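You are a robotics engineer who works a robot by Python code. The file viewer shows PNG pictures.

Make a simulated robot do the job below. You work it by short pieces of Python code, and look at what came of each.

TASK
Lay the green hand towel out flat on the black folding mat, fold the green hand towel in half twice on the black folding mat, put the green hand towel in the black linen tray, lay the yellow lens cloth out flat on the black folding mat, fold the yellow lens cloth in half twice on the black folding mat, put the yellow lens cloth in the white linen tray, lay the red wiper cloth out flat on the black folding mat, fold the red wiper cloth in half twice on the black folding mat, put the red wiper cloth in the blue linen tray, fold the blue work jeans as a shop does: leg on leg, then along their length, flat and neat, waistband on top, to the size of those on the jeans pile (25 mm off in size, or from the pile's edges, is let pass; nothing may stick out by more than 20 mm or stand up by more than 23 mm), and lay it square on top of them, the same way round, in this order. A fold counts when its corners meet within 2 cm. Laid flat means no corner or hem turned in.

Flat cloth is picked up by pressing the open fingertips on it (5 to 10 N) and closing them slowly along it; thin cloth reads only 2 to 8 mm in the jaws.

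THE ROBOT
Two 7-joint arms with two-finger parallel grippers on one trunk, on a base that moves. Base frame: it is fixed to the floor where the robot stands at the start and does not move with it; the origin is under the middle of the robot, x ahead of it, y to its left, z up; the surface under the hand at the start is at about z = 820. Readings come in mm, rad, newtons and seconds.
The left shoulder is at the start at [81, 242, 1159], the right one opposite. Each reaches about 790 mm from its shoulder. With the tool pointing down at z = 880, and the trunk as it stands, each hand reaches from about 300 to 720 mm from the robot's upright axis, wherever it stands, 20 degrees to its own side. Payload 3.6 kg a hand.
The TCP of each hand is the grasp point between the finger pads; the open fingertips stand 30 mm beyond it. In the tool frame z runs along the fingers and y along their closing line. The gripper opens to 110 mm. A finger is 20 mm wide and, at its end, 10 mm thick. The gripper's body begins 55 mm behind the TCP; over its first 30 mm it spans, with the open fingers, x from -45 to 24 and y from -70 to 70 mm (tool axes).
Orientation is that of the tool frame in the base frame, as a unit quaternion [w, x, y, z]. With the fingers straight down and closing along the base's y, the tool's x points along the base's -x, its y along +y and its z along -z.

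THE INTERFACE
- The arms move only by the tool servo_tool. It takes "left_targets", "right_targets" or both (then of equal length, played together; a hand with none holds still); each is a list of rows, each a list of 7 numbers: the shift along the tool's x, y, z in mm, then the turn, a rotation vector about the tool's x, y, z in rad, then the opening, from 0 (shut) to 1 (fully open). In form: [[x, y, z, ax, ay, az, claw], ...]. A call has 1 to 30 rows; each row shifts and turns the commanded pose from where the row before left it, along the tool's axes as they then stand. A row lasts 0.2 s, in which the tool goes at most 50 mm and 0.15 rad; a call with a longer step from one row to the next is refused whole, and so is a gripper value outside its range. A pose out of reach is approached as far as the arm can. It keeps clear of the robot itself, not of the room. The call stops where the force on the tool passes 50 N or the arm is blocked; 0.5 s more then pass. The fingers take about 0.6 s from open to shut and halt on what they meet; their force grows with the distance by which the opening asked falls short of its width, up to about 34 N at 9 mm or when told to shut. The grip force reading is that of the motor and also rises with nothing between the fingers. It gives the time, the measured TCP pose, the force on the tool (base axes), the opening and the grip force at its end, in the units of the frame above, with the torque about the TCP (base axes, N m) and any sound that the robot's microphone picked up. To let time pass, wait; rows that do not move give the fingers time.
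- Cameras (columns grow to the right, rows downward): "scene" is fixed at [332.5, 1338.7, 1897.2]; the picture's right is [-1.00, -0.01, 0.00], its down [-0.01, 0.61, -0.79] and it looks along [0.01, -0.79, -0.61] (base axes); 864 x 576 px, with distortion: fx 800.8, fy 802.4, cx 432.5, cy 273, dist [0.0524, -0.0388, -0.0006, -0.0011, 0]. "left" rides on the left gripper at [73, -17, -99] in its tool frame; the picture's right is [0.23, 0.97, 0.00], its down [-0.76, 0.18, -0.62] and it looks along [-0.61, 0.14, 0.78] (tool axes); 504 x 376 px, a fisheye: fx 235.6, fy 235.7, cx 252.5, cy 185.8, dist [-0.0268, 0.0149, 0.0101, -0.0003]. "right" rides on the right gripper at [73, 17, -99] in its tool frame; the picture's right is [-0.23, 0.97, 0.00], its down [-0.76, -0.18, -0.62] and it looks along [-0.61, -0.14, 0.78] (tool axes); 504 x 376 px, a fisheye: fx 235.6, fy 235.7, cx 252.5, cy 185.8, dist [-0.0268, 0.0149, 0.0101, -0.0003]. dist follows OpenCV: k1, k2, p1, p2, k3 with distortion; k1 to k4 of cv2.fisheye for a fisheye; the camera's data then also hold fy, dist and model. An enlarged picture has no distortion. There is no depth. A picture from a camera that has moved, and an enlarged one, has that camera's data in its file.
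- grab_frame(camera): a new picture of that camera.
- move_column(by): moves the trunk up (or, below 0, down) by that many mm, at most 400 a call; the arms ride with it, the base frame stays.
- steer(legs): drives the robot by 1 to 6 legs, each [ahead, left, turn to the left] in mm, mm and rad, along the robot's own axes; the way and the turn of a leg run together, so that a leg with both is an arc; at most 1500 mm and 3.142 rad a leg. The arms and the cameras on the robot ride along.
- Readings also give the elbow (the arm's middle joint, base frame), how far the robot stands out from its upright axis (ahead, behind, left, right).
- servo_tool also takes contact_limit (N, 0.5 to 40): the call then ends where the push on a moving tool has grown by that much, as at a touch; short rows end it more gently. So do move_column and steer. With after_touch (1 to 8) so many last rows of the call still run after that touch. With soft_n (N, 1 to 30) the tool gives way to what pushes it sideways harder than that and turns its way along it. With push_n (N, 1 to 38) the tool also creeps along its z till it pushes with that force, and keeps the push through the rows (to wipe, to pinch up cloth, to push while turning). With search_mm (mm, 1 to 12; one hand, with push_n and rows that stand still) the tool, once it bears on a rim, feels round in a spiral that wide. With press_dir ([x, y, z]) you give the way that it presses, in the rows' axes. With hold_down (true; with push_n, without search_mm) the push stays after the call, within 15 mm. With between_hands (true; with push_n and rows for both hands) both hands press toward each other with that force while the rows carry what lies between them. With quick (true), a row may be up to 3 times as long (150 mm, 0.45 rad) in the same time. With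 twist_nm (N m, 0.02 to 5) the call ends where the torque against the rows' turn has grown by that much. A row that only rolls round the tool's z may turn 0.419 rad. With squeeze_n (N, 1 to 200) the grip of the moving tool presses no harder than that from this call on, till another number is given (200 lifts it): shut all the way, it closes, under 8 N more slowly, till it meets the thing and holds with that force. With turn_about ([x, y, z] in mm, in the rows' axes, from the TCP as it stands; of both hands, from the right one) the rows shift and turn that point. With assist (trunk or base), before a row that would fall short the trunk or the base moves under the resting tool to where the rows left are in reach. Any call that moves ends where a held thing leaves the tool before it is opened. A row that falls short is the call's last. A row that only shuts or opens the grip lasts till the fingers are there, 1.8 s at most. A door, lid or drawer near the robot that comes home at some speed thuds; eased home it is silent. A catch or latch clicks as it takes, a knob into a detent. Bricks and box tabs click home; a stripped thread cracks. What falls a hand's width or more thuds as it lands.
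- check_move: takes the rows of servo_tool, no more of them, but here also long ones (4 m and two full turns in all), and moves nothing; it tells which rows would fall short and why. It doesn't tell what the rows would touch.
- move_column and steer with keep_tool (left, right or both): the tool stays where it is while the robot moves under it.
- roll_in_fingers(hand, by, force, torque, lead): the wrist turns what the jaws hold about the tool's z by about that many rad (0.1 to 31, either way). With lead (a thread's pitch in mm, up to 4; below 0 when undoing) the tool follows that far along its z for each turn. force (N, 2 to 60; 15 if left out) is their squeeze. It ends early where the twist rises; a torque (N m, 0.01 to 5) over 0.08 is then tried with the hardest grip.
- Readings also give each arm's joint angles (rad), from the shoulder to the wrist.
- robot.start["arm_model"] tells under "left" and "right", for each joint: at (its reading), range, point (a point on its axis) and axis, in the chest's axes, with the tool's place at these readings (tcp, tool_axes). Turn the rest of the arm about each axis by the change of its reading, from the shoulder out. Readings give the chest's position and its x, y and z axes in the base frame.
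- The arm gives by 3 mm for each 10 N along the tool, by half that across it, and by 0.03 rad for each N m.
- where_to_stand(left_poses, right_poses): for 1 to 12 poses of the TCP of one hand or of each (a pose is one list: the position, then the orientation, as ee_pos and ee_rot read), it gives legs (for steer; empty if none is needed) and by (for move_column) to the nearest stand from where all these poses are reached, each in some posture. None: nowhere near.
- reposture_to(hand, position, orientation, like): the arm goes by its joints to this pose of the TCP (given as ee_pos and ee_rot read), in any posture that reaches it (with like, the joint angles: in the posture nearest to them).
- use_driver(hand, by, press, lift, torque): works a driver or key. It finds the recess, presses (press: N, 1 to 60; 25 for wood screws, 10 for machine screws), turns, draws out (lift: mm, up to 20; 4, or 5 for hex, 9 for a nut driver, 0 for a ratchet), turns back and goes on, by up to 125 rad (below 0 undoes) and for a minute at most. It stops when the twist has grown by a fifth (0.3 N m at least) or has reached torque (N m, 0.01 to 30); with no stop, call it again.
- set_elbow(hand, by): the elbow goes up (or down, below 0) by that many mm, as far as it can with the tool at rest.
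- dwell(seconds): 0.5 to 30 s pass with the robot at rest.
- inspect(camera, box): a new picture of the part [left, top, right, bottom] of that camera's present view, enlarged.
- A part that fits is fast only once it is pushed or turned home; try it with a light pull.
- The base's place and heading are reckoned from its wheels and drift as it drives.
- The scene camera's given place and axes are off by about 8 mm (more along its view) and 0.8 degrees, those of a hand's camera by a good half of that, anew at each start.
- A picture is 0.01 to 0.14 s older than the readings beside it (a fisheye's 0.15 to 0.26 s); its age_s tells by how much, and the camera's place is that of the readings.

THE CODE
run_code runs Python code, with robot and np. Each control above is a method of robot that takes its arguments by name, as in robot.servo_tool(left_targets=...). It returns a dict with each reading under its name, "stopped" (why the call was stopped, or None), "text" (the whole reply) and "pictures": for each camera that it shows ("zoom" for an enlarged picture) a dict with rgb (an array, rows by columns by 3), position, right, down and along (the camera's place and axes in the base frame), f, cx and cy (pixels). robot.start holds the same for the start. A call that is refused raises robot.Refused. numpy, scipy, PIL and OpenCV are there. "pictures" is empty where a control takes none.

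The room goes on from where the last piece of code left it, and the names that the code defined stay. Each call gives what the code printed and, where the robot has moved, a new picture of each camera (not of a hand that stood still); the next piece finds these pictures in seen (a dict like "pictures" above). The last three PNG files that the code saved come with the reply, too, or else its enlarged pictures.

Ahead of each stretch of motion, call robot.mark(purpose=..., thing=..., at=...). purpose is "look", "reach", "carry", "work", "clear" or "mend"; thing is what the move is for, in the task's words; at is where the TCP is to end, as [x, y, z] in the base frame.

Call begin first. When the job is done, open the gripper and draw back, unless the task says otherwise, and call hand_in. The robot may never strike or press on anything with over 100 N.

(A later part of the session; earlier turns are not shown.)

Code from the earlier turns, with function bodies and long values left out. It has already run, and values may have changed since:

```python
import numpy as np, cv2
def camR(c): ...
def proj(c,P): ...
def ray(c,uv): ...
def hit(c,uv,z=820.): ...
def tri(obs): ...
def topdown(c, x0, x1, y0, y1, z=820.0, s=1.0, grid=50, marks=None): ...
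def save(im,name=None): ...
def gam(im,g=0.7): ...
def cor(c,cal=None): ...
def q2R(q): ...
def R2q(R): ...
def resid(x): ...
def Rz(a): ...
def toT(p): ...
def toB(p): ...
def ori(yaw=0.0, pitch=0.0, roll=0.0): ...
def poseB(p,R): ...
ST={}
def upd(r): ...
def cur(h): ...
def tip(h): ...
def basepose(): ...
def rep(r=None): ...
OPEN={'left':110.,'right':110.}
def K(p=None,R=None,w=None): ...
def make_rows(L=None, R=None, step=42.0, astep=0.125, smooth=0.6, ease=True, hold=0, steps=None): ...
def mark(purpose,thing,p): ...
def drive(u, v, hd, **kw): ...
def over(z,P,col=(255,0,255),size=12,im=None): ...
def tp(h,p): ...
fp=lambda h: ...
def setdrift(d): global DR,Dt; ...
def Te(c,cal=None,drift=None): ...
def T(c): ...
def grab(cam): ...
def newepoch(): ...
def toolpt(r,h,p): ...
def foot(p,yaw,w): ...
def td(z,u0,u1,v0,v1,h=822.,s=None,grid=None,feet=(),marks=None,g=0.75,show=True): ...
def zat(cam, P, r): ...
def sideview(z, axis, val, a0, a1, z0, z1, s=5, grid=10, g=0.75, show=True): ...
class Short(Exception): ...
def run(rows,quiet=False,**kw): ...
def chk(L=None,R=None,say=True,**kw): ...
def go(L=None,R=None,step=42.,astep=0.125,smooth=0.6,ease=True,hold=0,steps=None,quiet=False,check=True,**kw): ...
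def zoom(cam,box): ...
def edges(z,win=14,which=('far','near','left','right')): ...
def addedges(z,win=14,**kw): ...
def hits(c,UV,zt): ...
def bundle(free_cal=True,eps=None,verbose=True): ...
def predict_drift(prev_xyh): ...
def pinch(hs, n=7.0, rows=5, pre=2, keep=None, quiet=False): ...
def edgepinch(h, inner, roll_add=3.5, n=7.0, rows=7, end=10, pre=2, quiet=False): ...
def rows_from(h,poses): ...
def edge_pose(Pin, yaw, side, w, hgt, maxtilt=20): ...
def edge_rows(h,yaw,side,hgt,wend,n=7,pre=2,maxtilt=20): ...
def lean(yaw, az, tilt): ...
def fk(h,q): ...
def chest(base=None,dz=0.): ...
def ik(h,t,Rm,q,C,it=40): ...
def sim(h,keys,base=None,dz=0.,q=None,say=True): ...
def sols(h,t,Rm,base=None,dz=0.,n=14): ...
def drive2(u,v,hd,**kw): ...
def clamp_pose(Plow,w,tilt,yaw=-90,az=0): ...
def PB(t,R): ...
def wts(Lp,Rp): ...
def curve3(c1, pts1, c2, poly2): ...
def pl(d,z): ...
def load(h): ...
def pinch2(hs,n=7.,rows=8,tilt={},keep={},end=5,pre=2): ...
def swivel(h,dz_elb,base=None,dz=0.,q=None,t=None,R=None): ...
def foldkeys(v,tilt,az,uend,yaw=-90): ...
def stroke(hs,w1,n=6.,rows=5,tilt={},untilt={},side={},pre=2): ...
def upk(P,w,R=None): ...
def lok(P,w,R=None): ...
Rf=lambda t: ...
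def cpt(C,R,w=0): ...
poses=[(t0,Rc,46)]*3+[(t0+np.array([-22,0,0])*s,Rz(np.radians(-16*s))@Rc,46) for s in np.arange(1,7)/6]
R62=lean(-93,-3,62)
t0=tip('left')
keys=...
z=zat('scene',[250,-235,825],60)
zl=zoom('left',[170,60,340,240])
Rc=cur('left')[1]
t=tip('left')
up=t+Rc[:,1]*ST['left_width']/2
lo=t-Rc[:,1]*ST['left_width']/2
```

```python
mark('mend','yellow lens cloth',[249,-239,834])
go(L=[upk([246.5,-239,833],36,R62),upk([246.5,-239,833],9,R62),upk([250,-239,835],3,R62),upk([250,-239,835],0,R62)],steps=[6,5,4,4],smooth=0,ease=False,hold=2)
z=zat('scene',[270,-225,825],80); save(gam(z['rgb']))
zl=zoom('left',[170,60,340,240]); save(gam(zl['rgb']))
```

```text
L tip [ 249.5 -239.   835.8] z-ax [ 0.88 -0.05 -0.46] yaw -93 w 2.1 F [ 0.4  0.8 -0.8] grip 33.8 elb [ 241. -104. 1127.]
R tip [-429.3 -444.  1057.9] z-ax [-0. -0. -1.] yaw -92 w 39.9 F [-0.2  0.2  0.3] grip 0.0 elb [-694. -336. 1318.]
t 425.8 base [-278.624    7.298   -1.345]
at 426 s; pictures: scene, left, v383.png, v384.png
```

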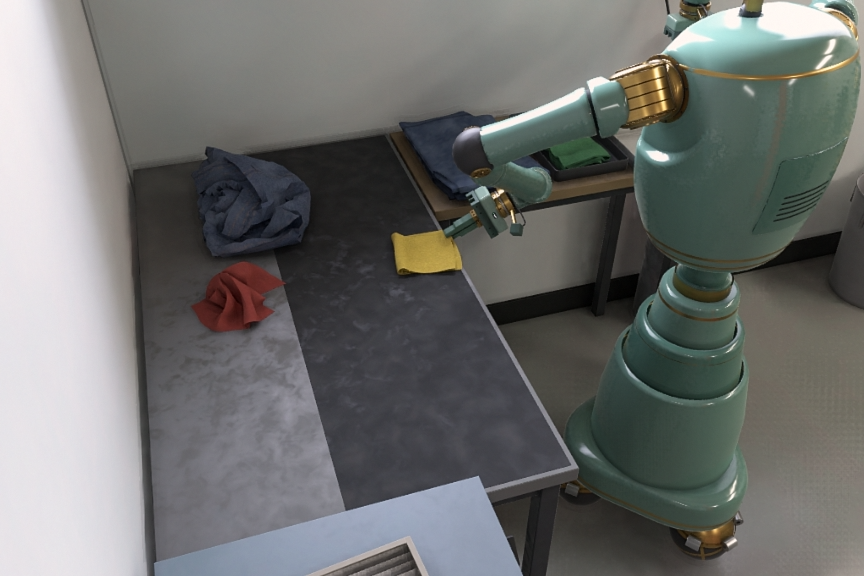

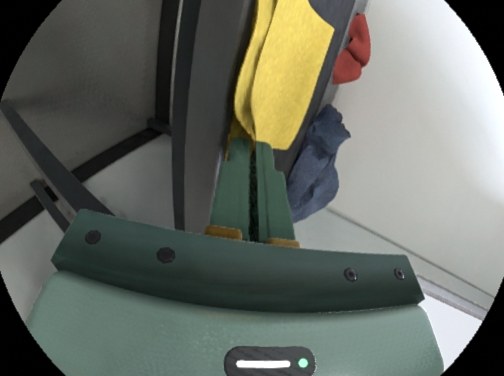

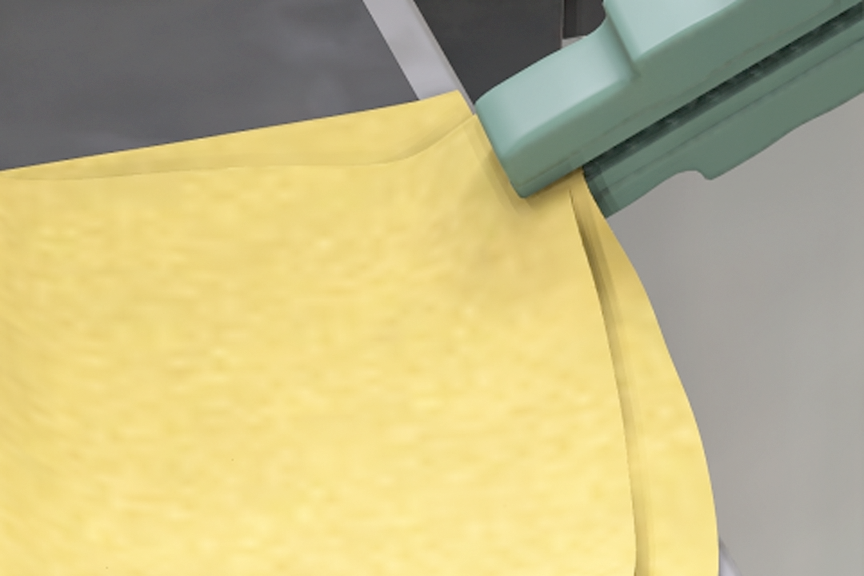

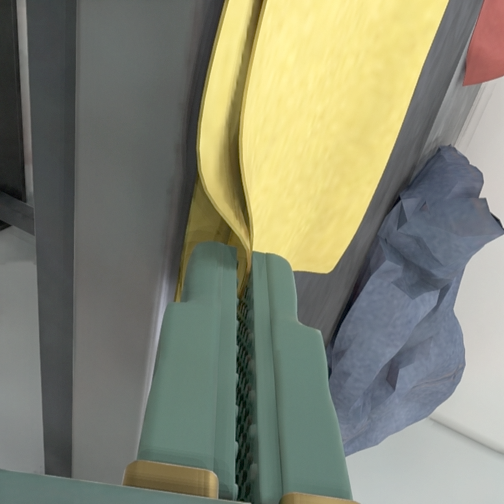

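```python
mark('mend','yellow lens cloth',[264,-261,836])
go(L=[K([256,-240,862],lean(-91,-1,60),0),K([273,-247,888],lean(-84,6,56),0)],step=14,smooth=.3)
z=zat('scene',[310,-205,835],130); save(gam(z['rgb']))
td(z,210,410,-310,-100,h=826,grid=10)
zl=zoom('left',[140,0,380,260]); save(gam(zl['rgb']))
```

```text
L tip [ 273.5 -246.7  889.7] z-ax [ 0.82  0.08 -0.56] yaw -84 w 2.1 F [-0.8 -0.6 -0.4] grip 34.0 elb [ 261.  -84. 1161.]
R tip [-429.3 -443.8 1058. ] z-ax [-0. -0. -1.] yaw -92 w 39.9 F [ 0.4 -0.4 -0.6] grip 0.1 elb [-694. -336. 1318.]
t 427.5 base [-278.624    7.298   -1.345]
at 428 s; pictures: scene, left, v385.png, v386.png, v387.png
```

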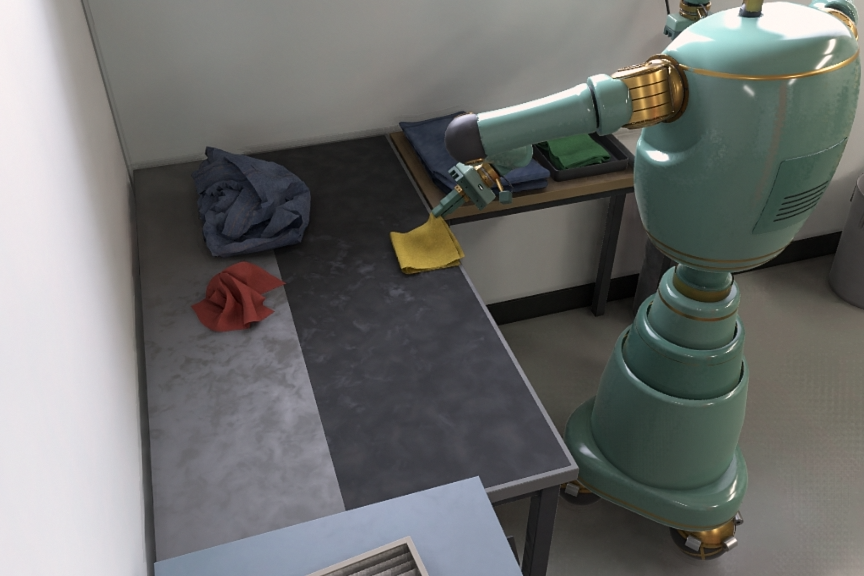

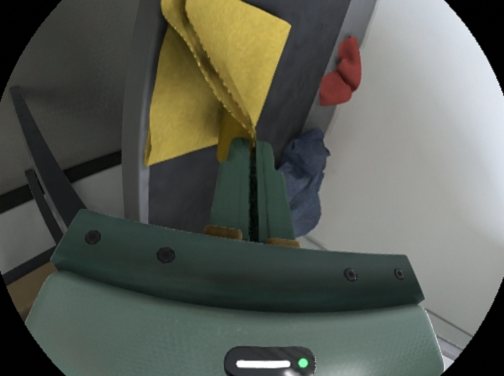

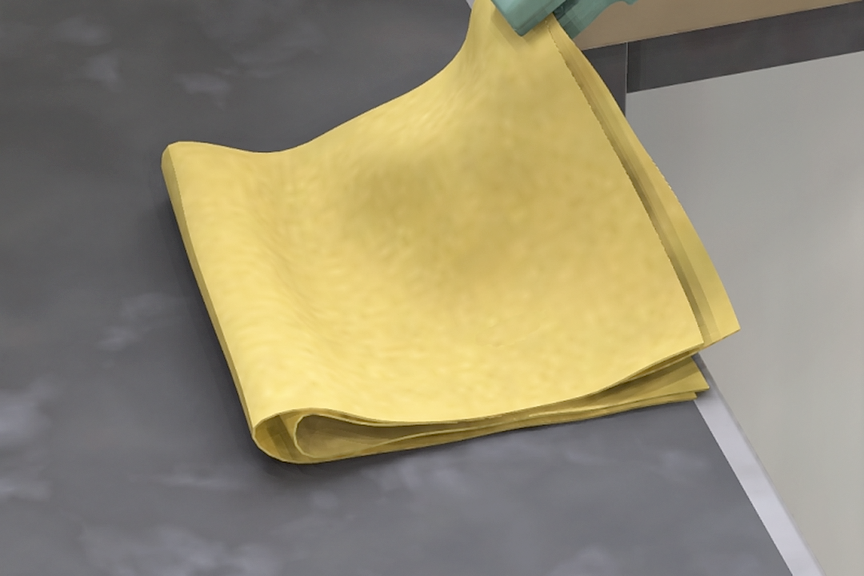

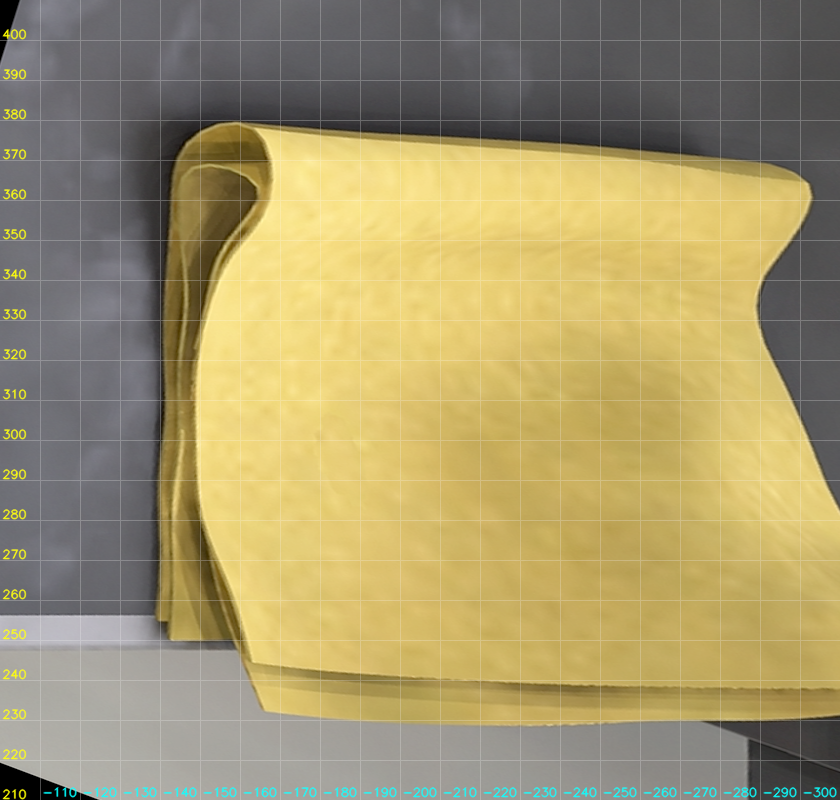

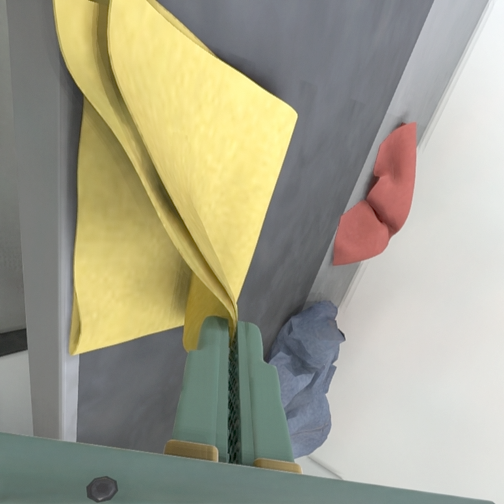

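```python
print('lower crease',hit(T(zl),(75,352),825).round(1),'L1',hit(T(z),(696,397),822).round(1),'L2',hit(T(z),(709,388),824).round(1))
go(L=[K([270,-254,862],lean(-82,8,57),0),K([268,-258,843],lean(-81,9,58),0)],step=12,smooth=.3)
z=zat('scene',[310,-205,835],130); save(gam(z['rgb']))
td(z,210,410,-310,-100,h=828,grid=10)
zl=zoom('left',[140,0,380,260]); save(gam(zl['rgb']))
```

```text
lower crease [ 245.3 -282.   825. ] L1 [ 253.1 -144.4  822. ] L2 [ 249.1 -144.8  824. ]
L tip [ 268.4 -259.5  839.8] z-ax [ 0.84  0.13 -0.53] yaw -81 w 2.1 F [ 0.1 -0.  -0.3] grip 33.3 elb [ 238. -116. 1138.]
R tip [-429.4 -444.1 1057.9] z-ax [-0. -0. -1.] yaw -92 w 39.9 F [-0.7  1.   0.2] grip 0.1 elb [-694. -336. 1318.]
t 429.3 base [-278.624    7.298   -1.345]
at 429 s; pictures: scene, left, v388.png, v389.png, v390.png
```

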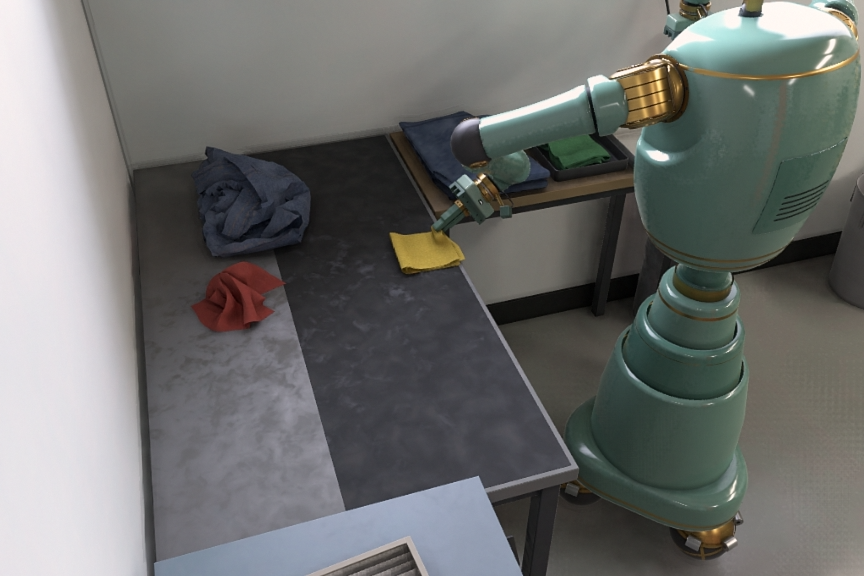

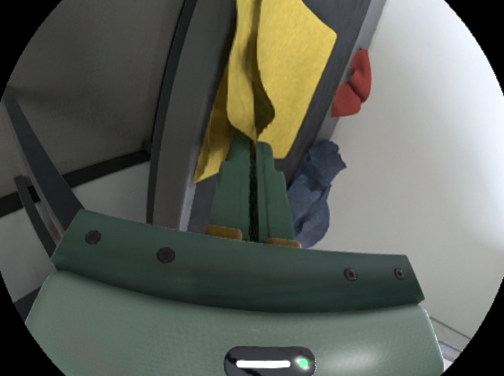

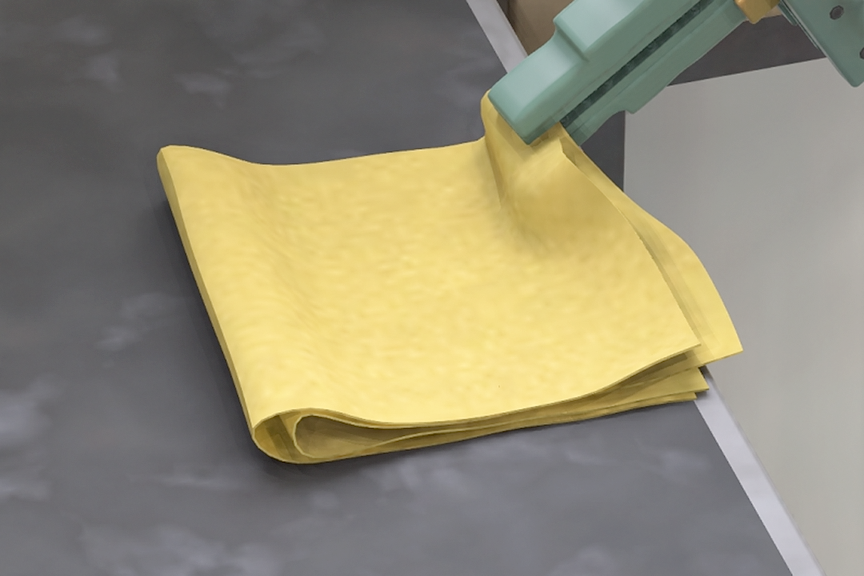

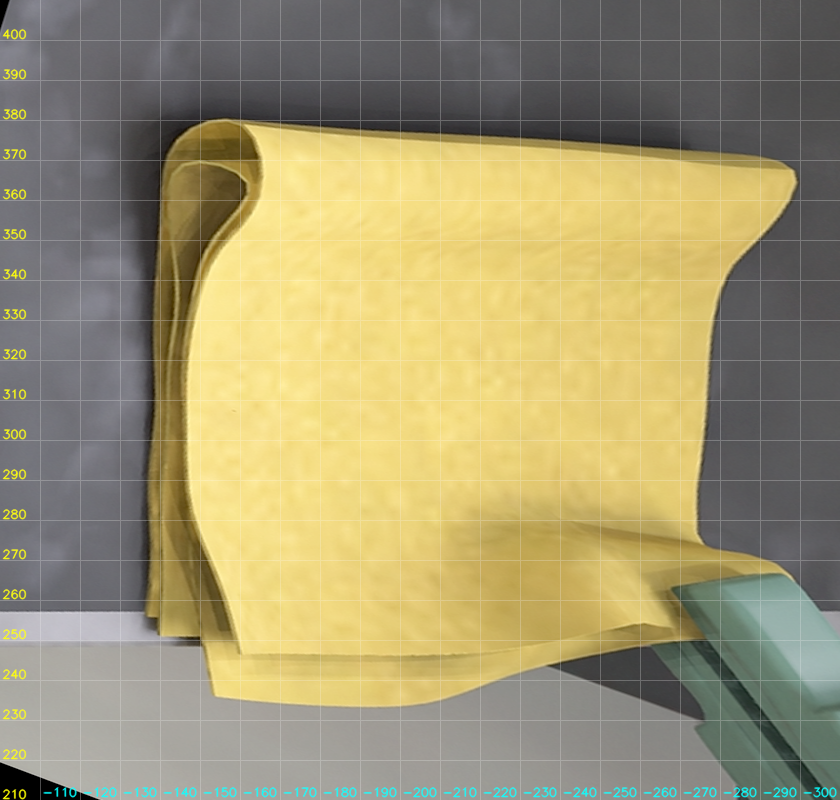

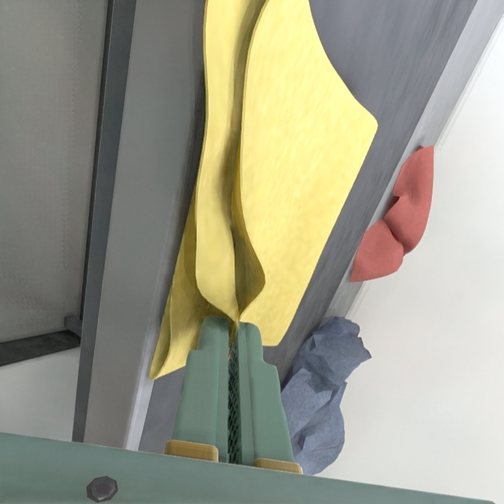

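```python
Rs=lean(-83,7,28)
mark('clear','yellow lens cloth',[240,-262,885])
go(L=[K([262,-261,836],lean(-82,8,50),0),K([259,-261.5,835],Rs,0)],step=8,astep=.1,ease=False,smooth=0,quiet=True)
go(L=[K([259,-261.5,838],Rs,16),K([253,-262,858],Rs,24),K([246,-255,892],lean(-85,5,20),36)],steps=[3,12,22],smooth=0,ease=False)
z=zat('scene',[310,-205,835],130); save(gam(z['rgb']))
td(z,210,410,-310,-100,h=828,grid=10)
zl=zoom('left',[100,0,400,260]); td(zl,210,410,-310,-100,h=828,grid=10)
```

```text
L tip [ 246.1 -254.8  890.5] z-ax [ 0.33  0.03 -0.94] yaw -85 w 36.1 F [-0.  -0.1 -0.9] grip 0.1 elb [ 283.  -13. 1208.]
R tip [-429.3 -443.9 1057.9] z-ax [-0.  0. -1.] yaw -92 w 39.9 F [-0.   0.5 -1. ] grip 0.0 elb [-694. -336. 1318.]
t 432.3 base [-278.624    7.298   -1.347]
at 432 s; pictures: scene, left, v391.png, v392.png, v393.png
```

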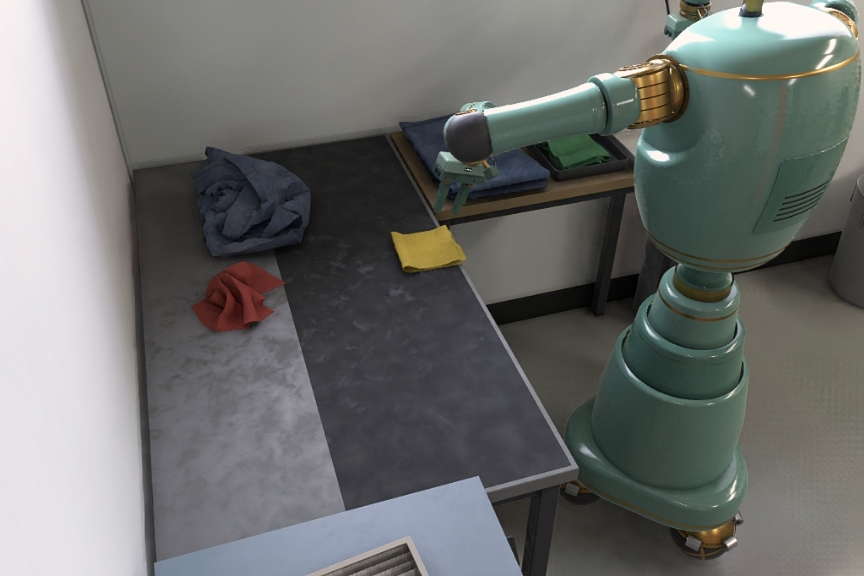

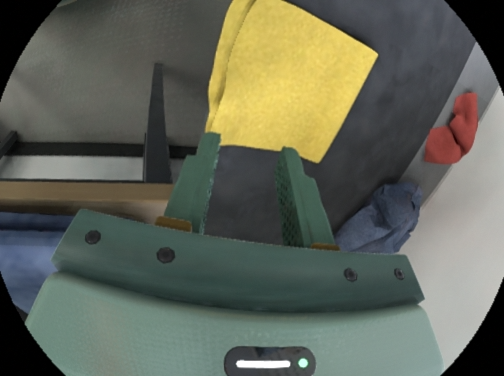

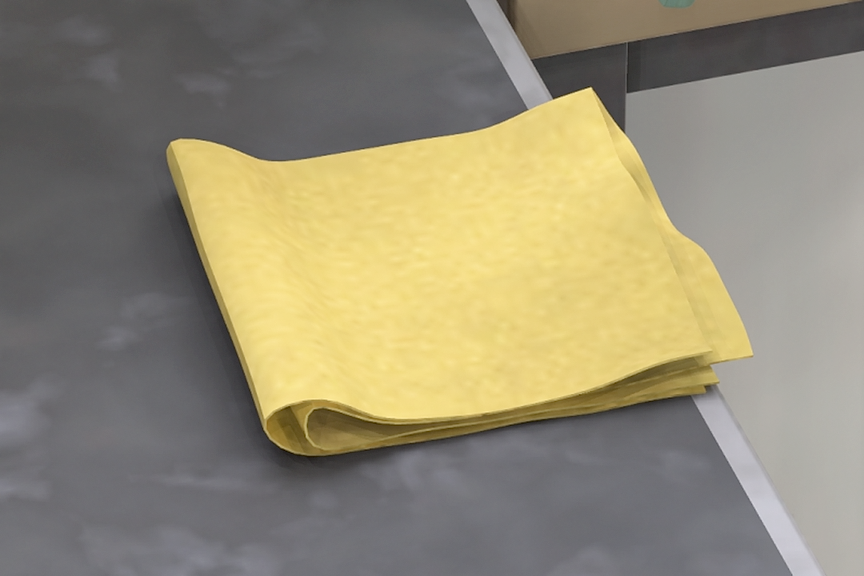

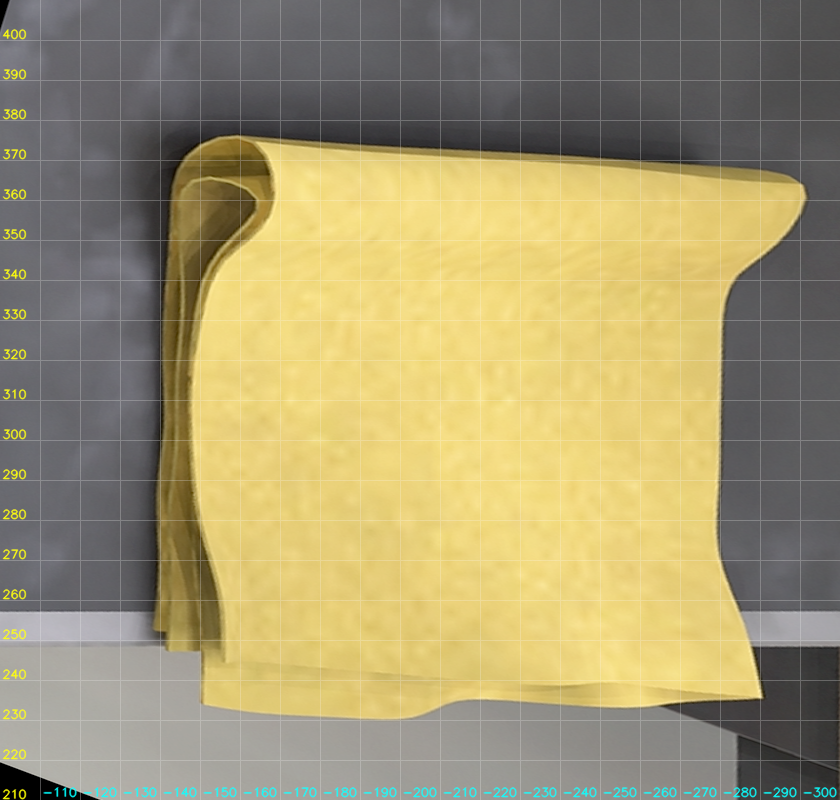

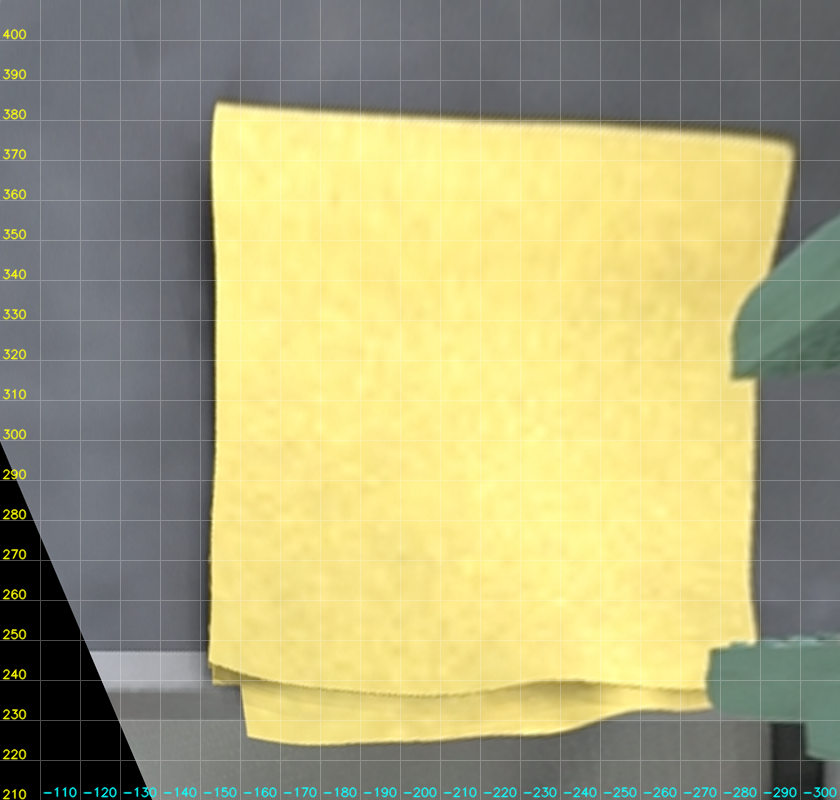

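```python
z4=zat('scene',[245,-150,826],30); save(gam(z4['rgb'],0.8))
zl4=zoom('left',[205,0,285,60]); save(gam(zl4['rgb'],0.8))
print(hit(T(zl),(0,0),826))
```

```text
[ 136.4282 -168.938   826.    ]
at 432 s; pictures: v394.png, v395.png
```

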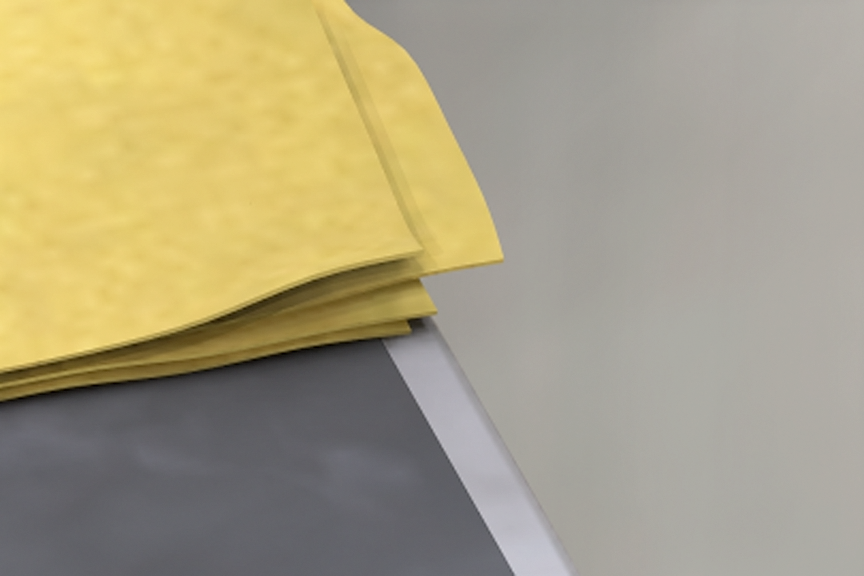

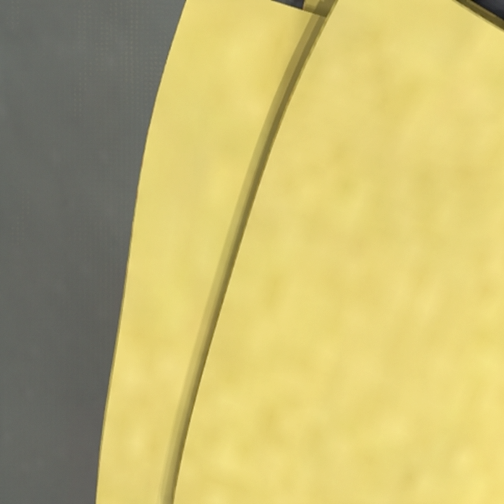

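```python
C={}
for n,uv,P in [('L3',(503,261),(226.3,-161.8,828)),('L4',(423,251),(244.7,-152.3,828)),('L2',(437,314),(239,-153.3,828))]:
    C[n],rr=tri([(T(z4),uv),(T(zl),proj(T(zl),P))]); print(n,C[n].round(1),np.round(rr,1))
print(hit(T(z4),(410,332),822),hit(T(z4),(437,314),824),hit(T(z4),(503,261),825),hit(T(z4),(423,251),833))
```

```text
L3 [ 229.3 -160.7  818.9] [0.8 0.8]
L4 [ 244.8 -153.   829.8] [0.7 0.7]
L2 [ 242.7 -151.8  818.8] [0.8 0.8]
[ 249.8912 -145.555   822.    ] [ 245.686 -145.967  824.   ] [ 232.8313 -153.7496  825.    ] [ 246.8096 -149.6139  833.    ]
at 432 s; pictures: none, as the robot has not moved
```

```python
R58=lean(-88,2,58)
keys=[K([232,-205,885],lean(-87,3,42),46),upk([240,-168,858],48,R58),upk([253,-163,841],48,R58)]
sim('left',keys)
mark('mend','yellow lens cloth',[240,-163,815])
go(L=keys,steps=[35,28,16],smooth=.4)
z4=zat('scene',[255,-155,828],40); save(gam(z4['rgb'],0.8))
zl=zoom('left',[200,70,320,190]); save(gam(zl['rgb'],0.8))
Rc=cur('left')[1]; t=tip('left'); up=t+Rc[:,1]*ST['left_width']/2
print(up,proj(T(z4),up+10*Rc[:,0]),proj(T(zl),up+10*Rc[:,0]))
```

```text
[ 232. -205.  885.] err 0 [ 1.15  1.23 -1.78  2.23  1.37 -2.23  1.81] elbow [ 275.  -39. 1180.] wrist [  85. -213. 1049.]
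[ 227. -168.  838.] err 0 [ 0.98  1.03 -1.95  2.09  1.42 -2.62  2.33] elbow [ 250.  -71. 1125.] wrist [  41. -175.  954.]
[ 240. -163.  821.] err 0 [ 0.95  1.03 -1.95  2.03  1.27 -2.48  2.21] elbow [ 250.  -65. 1122.] wrist [  54. -170.  937.]
L tip [ 240.8 -161.9  822. ] z-ax [ 0.85  0.03 -0.53] yaw -88 w 47.0 F [ 0.4 -0.7  0. ] grip 0.0 elb [ 252.  -68. 1125.]
R tip [-429.4 -443.9 1058. ] z-ax [ 0.  0. -1.] yaw -92 w 39.9 F [0.4 0.7 0. ] grip 0.0 elb [-694. -336. 1318.]
t 434.4 base [-278.624    7.298   -1.345]
[ 253.1674 -161.4237  841.9848] [458.3016 219.6134] [364.7867 323.5091]
at 434 s; pictures: scene, left, v396.png, v397.png
```

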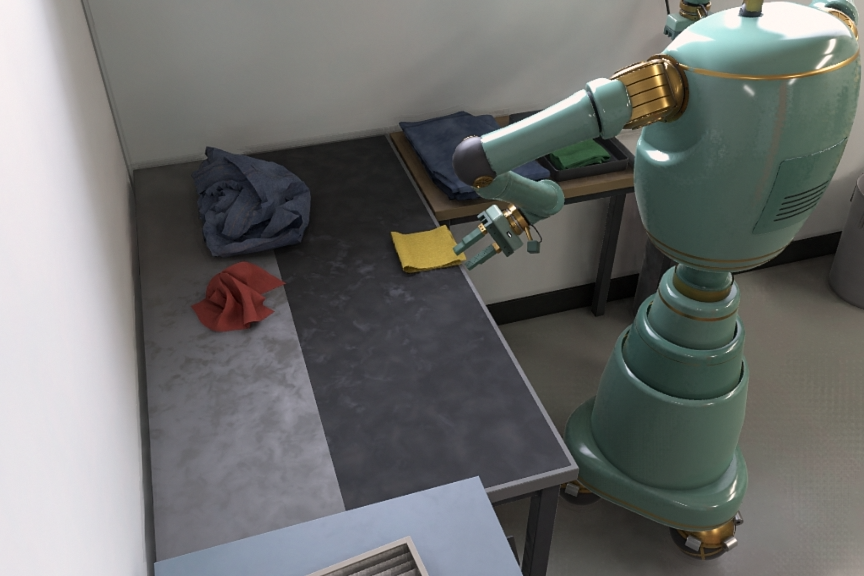

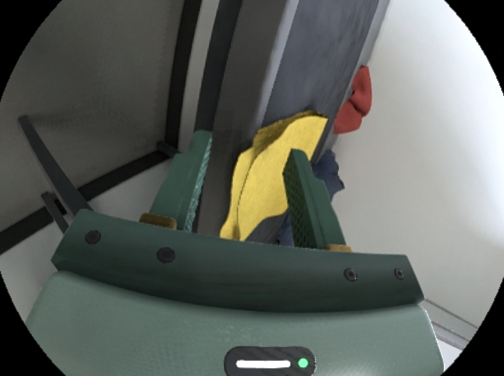

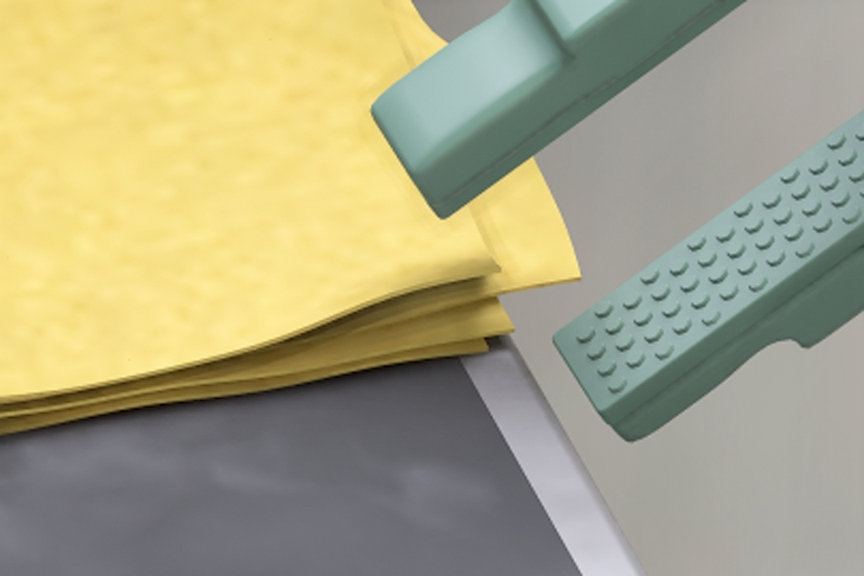

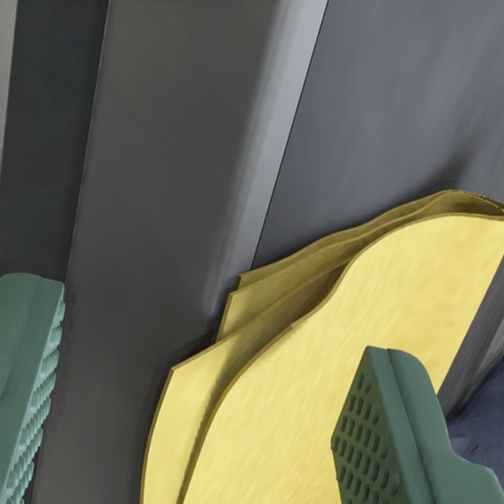

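```python
for n,a,b in [('L1',(486,349),(241,275)),('L2',(514,330),(230,294)),('L3',(580,279),(171,369)),('L4',(499,271),(294,326)),('pad',(445,218),(367,347))]:
    P,rr=tri([(T(z4),a),(T(zl),b)]); print(n,P.round(1),np.round(rr,1))
```

```text
L1 [ 248.6 -150.6  819.6] [1.2 1.2]
L2 [ 243.7 -152.2  820.8] [1.2 1.2]
L3 [ 230.2 -161.4  820.4] [1.3 1.3]
L4 [ 246.  -153.1  831.8] [1.5 1.5]
pad [ 254.  -154.4  842.2] [1.5 1.5]
at 434 s; pictures: none, as the robot has not moved
```

```python
u0=up.copy(); wv=OPEN['left']
A=u0+[3,-1,-16]
mark('mend','yellow lens cloth',A+[-25,-4,-20])
go(L=[upk(A,47,R58)[:2]+(wv,),upk(A+[-13,-4,0],47,R58)[:2]+(wv,)],steps=[8,4],smooth=0,ease=False)
z4=zat('scene',[255,-155,828],40); save(gam(z4['rgb'],0.8))
zl=zoom('left',[200,70,320,190]); save(gam(zl['rgb'],0.8))
z=zat('scene',[310,-205,835],130); td(z,210,410,-310,-100,h=828,grid=10)
```

```text
L tip [ 231.3 -167.4  806. ] z-ax [ 0.85  0.03 -0.53] yaw -89 w 47.0 F [ 0.4 -0.3 -0.5] grip 0.0 elb [ 242.  -80. 1113.]
R tip [-429.3 -443.9 1058.1] z-ax [ 0.  0. -1.] yaw -92 w 39.9 F [ 0.7  0.9 -0.4] grip 0.0 elb [-694. -336. 1318.]
t 436.0 base [-278.624    7.298   -1.345]
at 436 s; pictures: scene, left, v398.png, v399.png, v400.png
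```

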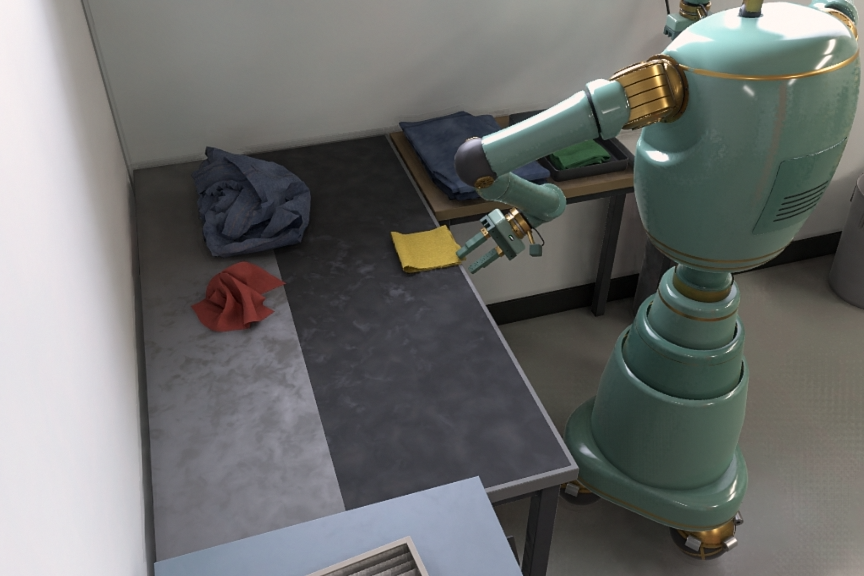

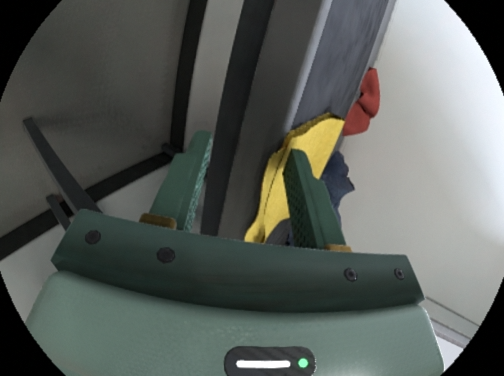

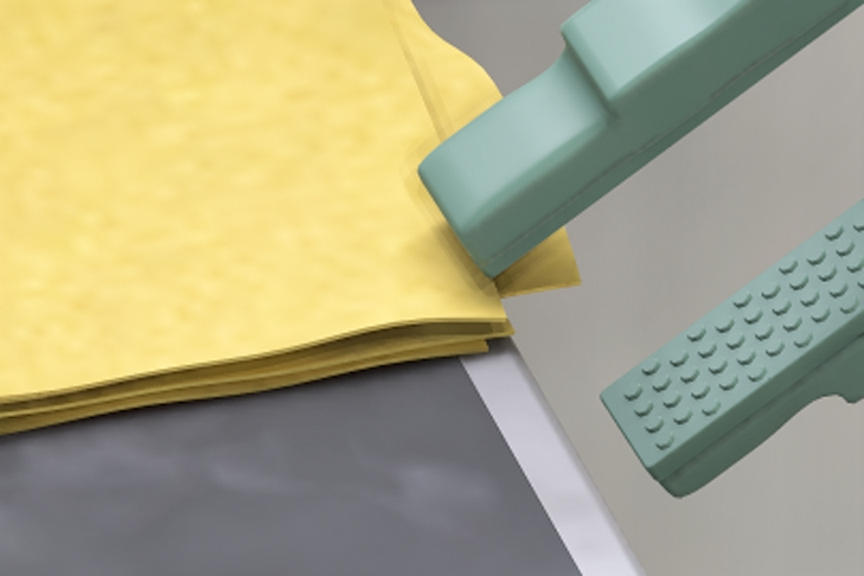

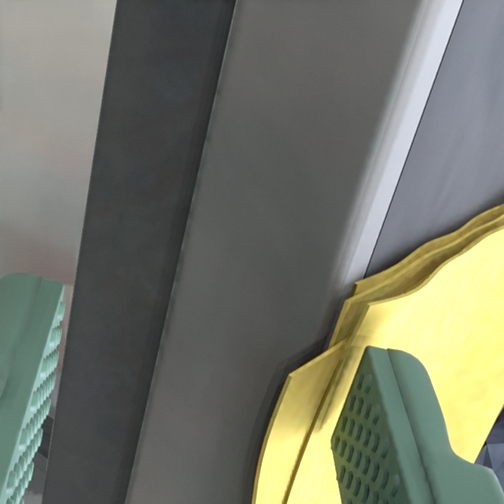

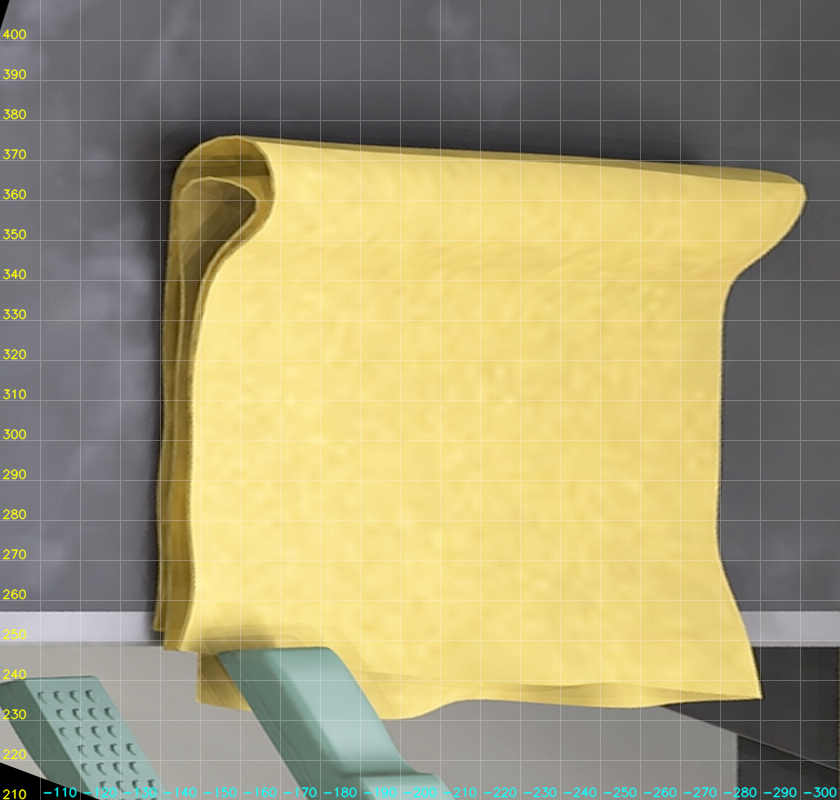

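```python
wv=OPEN['left']; Rc=cur('left')[1]; up=tip('left')+Rc[:,1]*ST['left_width']/2; print(up)
B=np.array([240.5,-170,826.0])
mark('mend','yellow lens cloth',B)
go(L=[upk(B+[0,0,3],40,R58),upk(B+[0,0,1],10,R58),upk(B+[0.5,0,2],0,R58)],steps=[4,4,4],smooth=0,ease=False,hold=3)
z4=zat('scene',[255,-155,828],40); save(gam(z4['rgb'],0.8))
zl=zoom('left',[200,70,320,190]); save(gam(zl['rgb'],0.8))
```

```text
[ 243.7971 -167.1395  825.8825]
L tip [ 240.1 -171.3  828. ] z-ax [ 0.85  0.03 -0.53] yaw -88 w 1.8 F [-0.4  0.3  0.2] grip 30.6 elb [ 253.  -70. 1126.]
R tip [-429.4 -443.9 1058. ] z-ax [ 0.  0. -1.] yaw -92 w 39.9 F [-0.3 -0.1  0.7] grip 0.0 elb [-696. -337. 1318.]
t 438.1 base [-278.624    7.298   -1.345]
at 438 s; pictures: scene, left, v401.png, v402.png
```

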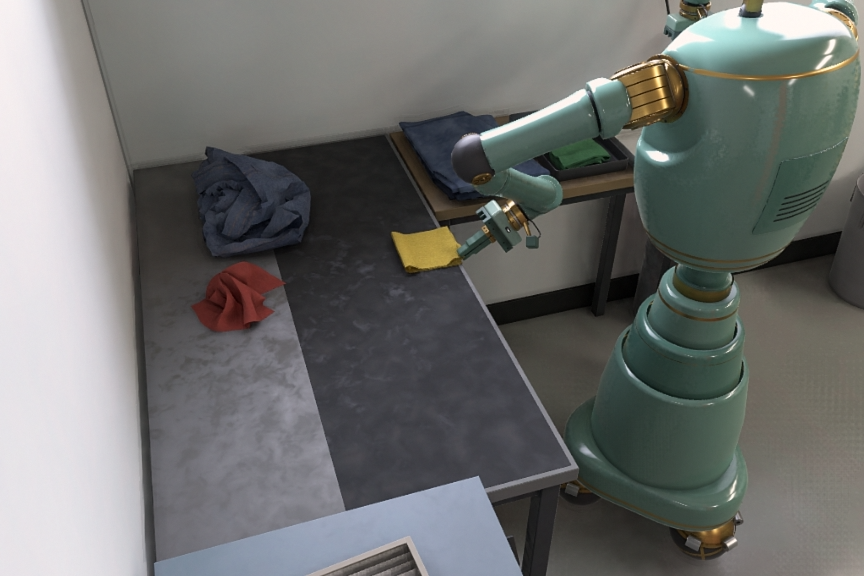

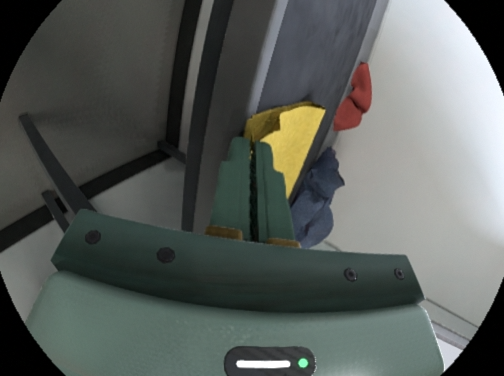

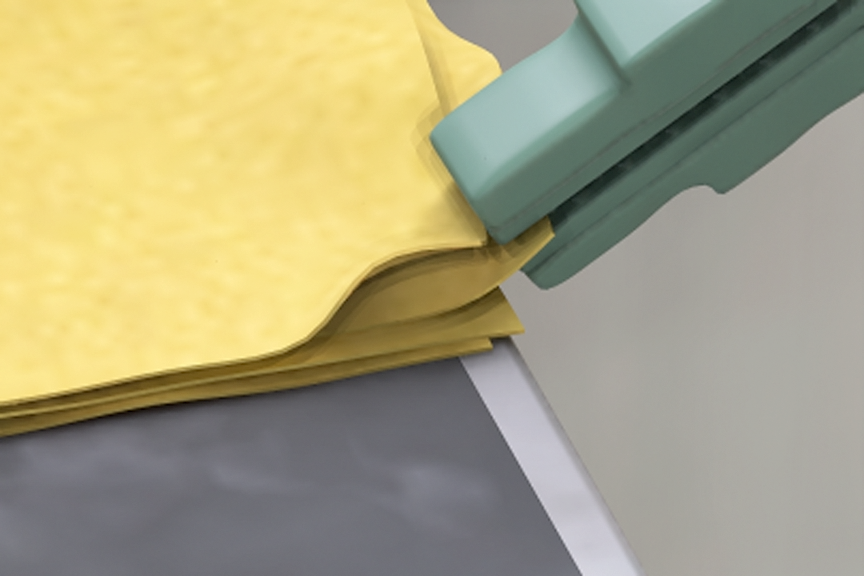

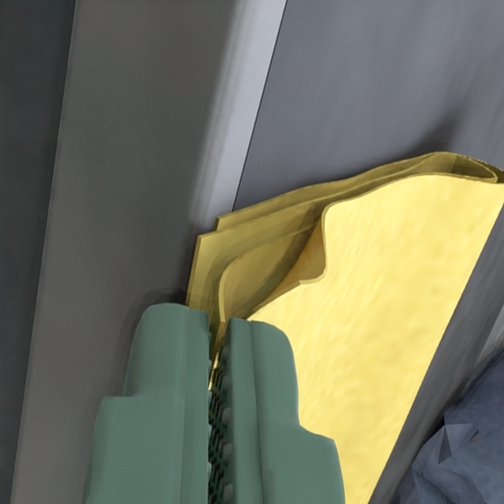

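```python
t0=tip('left')
mark('mend','yellow lens cloth',t0+[5,9,5])
go(L=[K(t0+[2,1,22],None,0),K(t0+[12,4,44],lean(-90,0,58),0)],step=12,smooth=.3,quiet=True)
z=zat('scene',[310,-205,835],130); save(gam(z['rgb']))
go(L=[K(t0+[8,9,22],lean(-92,-2,58),0),K(t0+[5,10,8],lean(-92,-2,58),0)],step=10,smooth=.3)
z=zat('scene',[310,-205,835],130); save(gam(z['rgb']))
z4=zat('scene',[255,-155,828],40); save(gam(z4['rgb'],0.8))
```

```text
L tip [ 244.  -160.3  836. ] z-ax [ 0.85 -0.03 -0.53] yaw -92 w 1.8 F [-0.4  0.9  0.4] grip 30.7 elb [ 260.  -52. 1134.]
R tip [-429.3 -443.8 1058. ] z-ax [ 0.  0. -1.] yaw -92 w 39.9 F [-0.8 -0.5  0.6] grip 0.0 elb [-696. -337. 1318.]
t 441.0 base [-278.624    7.298   -1.345]
at 441 s; pictures: scene, left, v403.png, v404.png, v405.png
```

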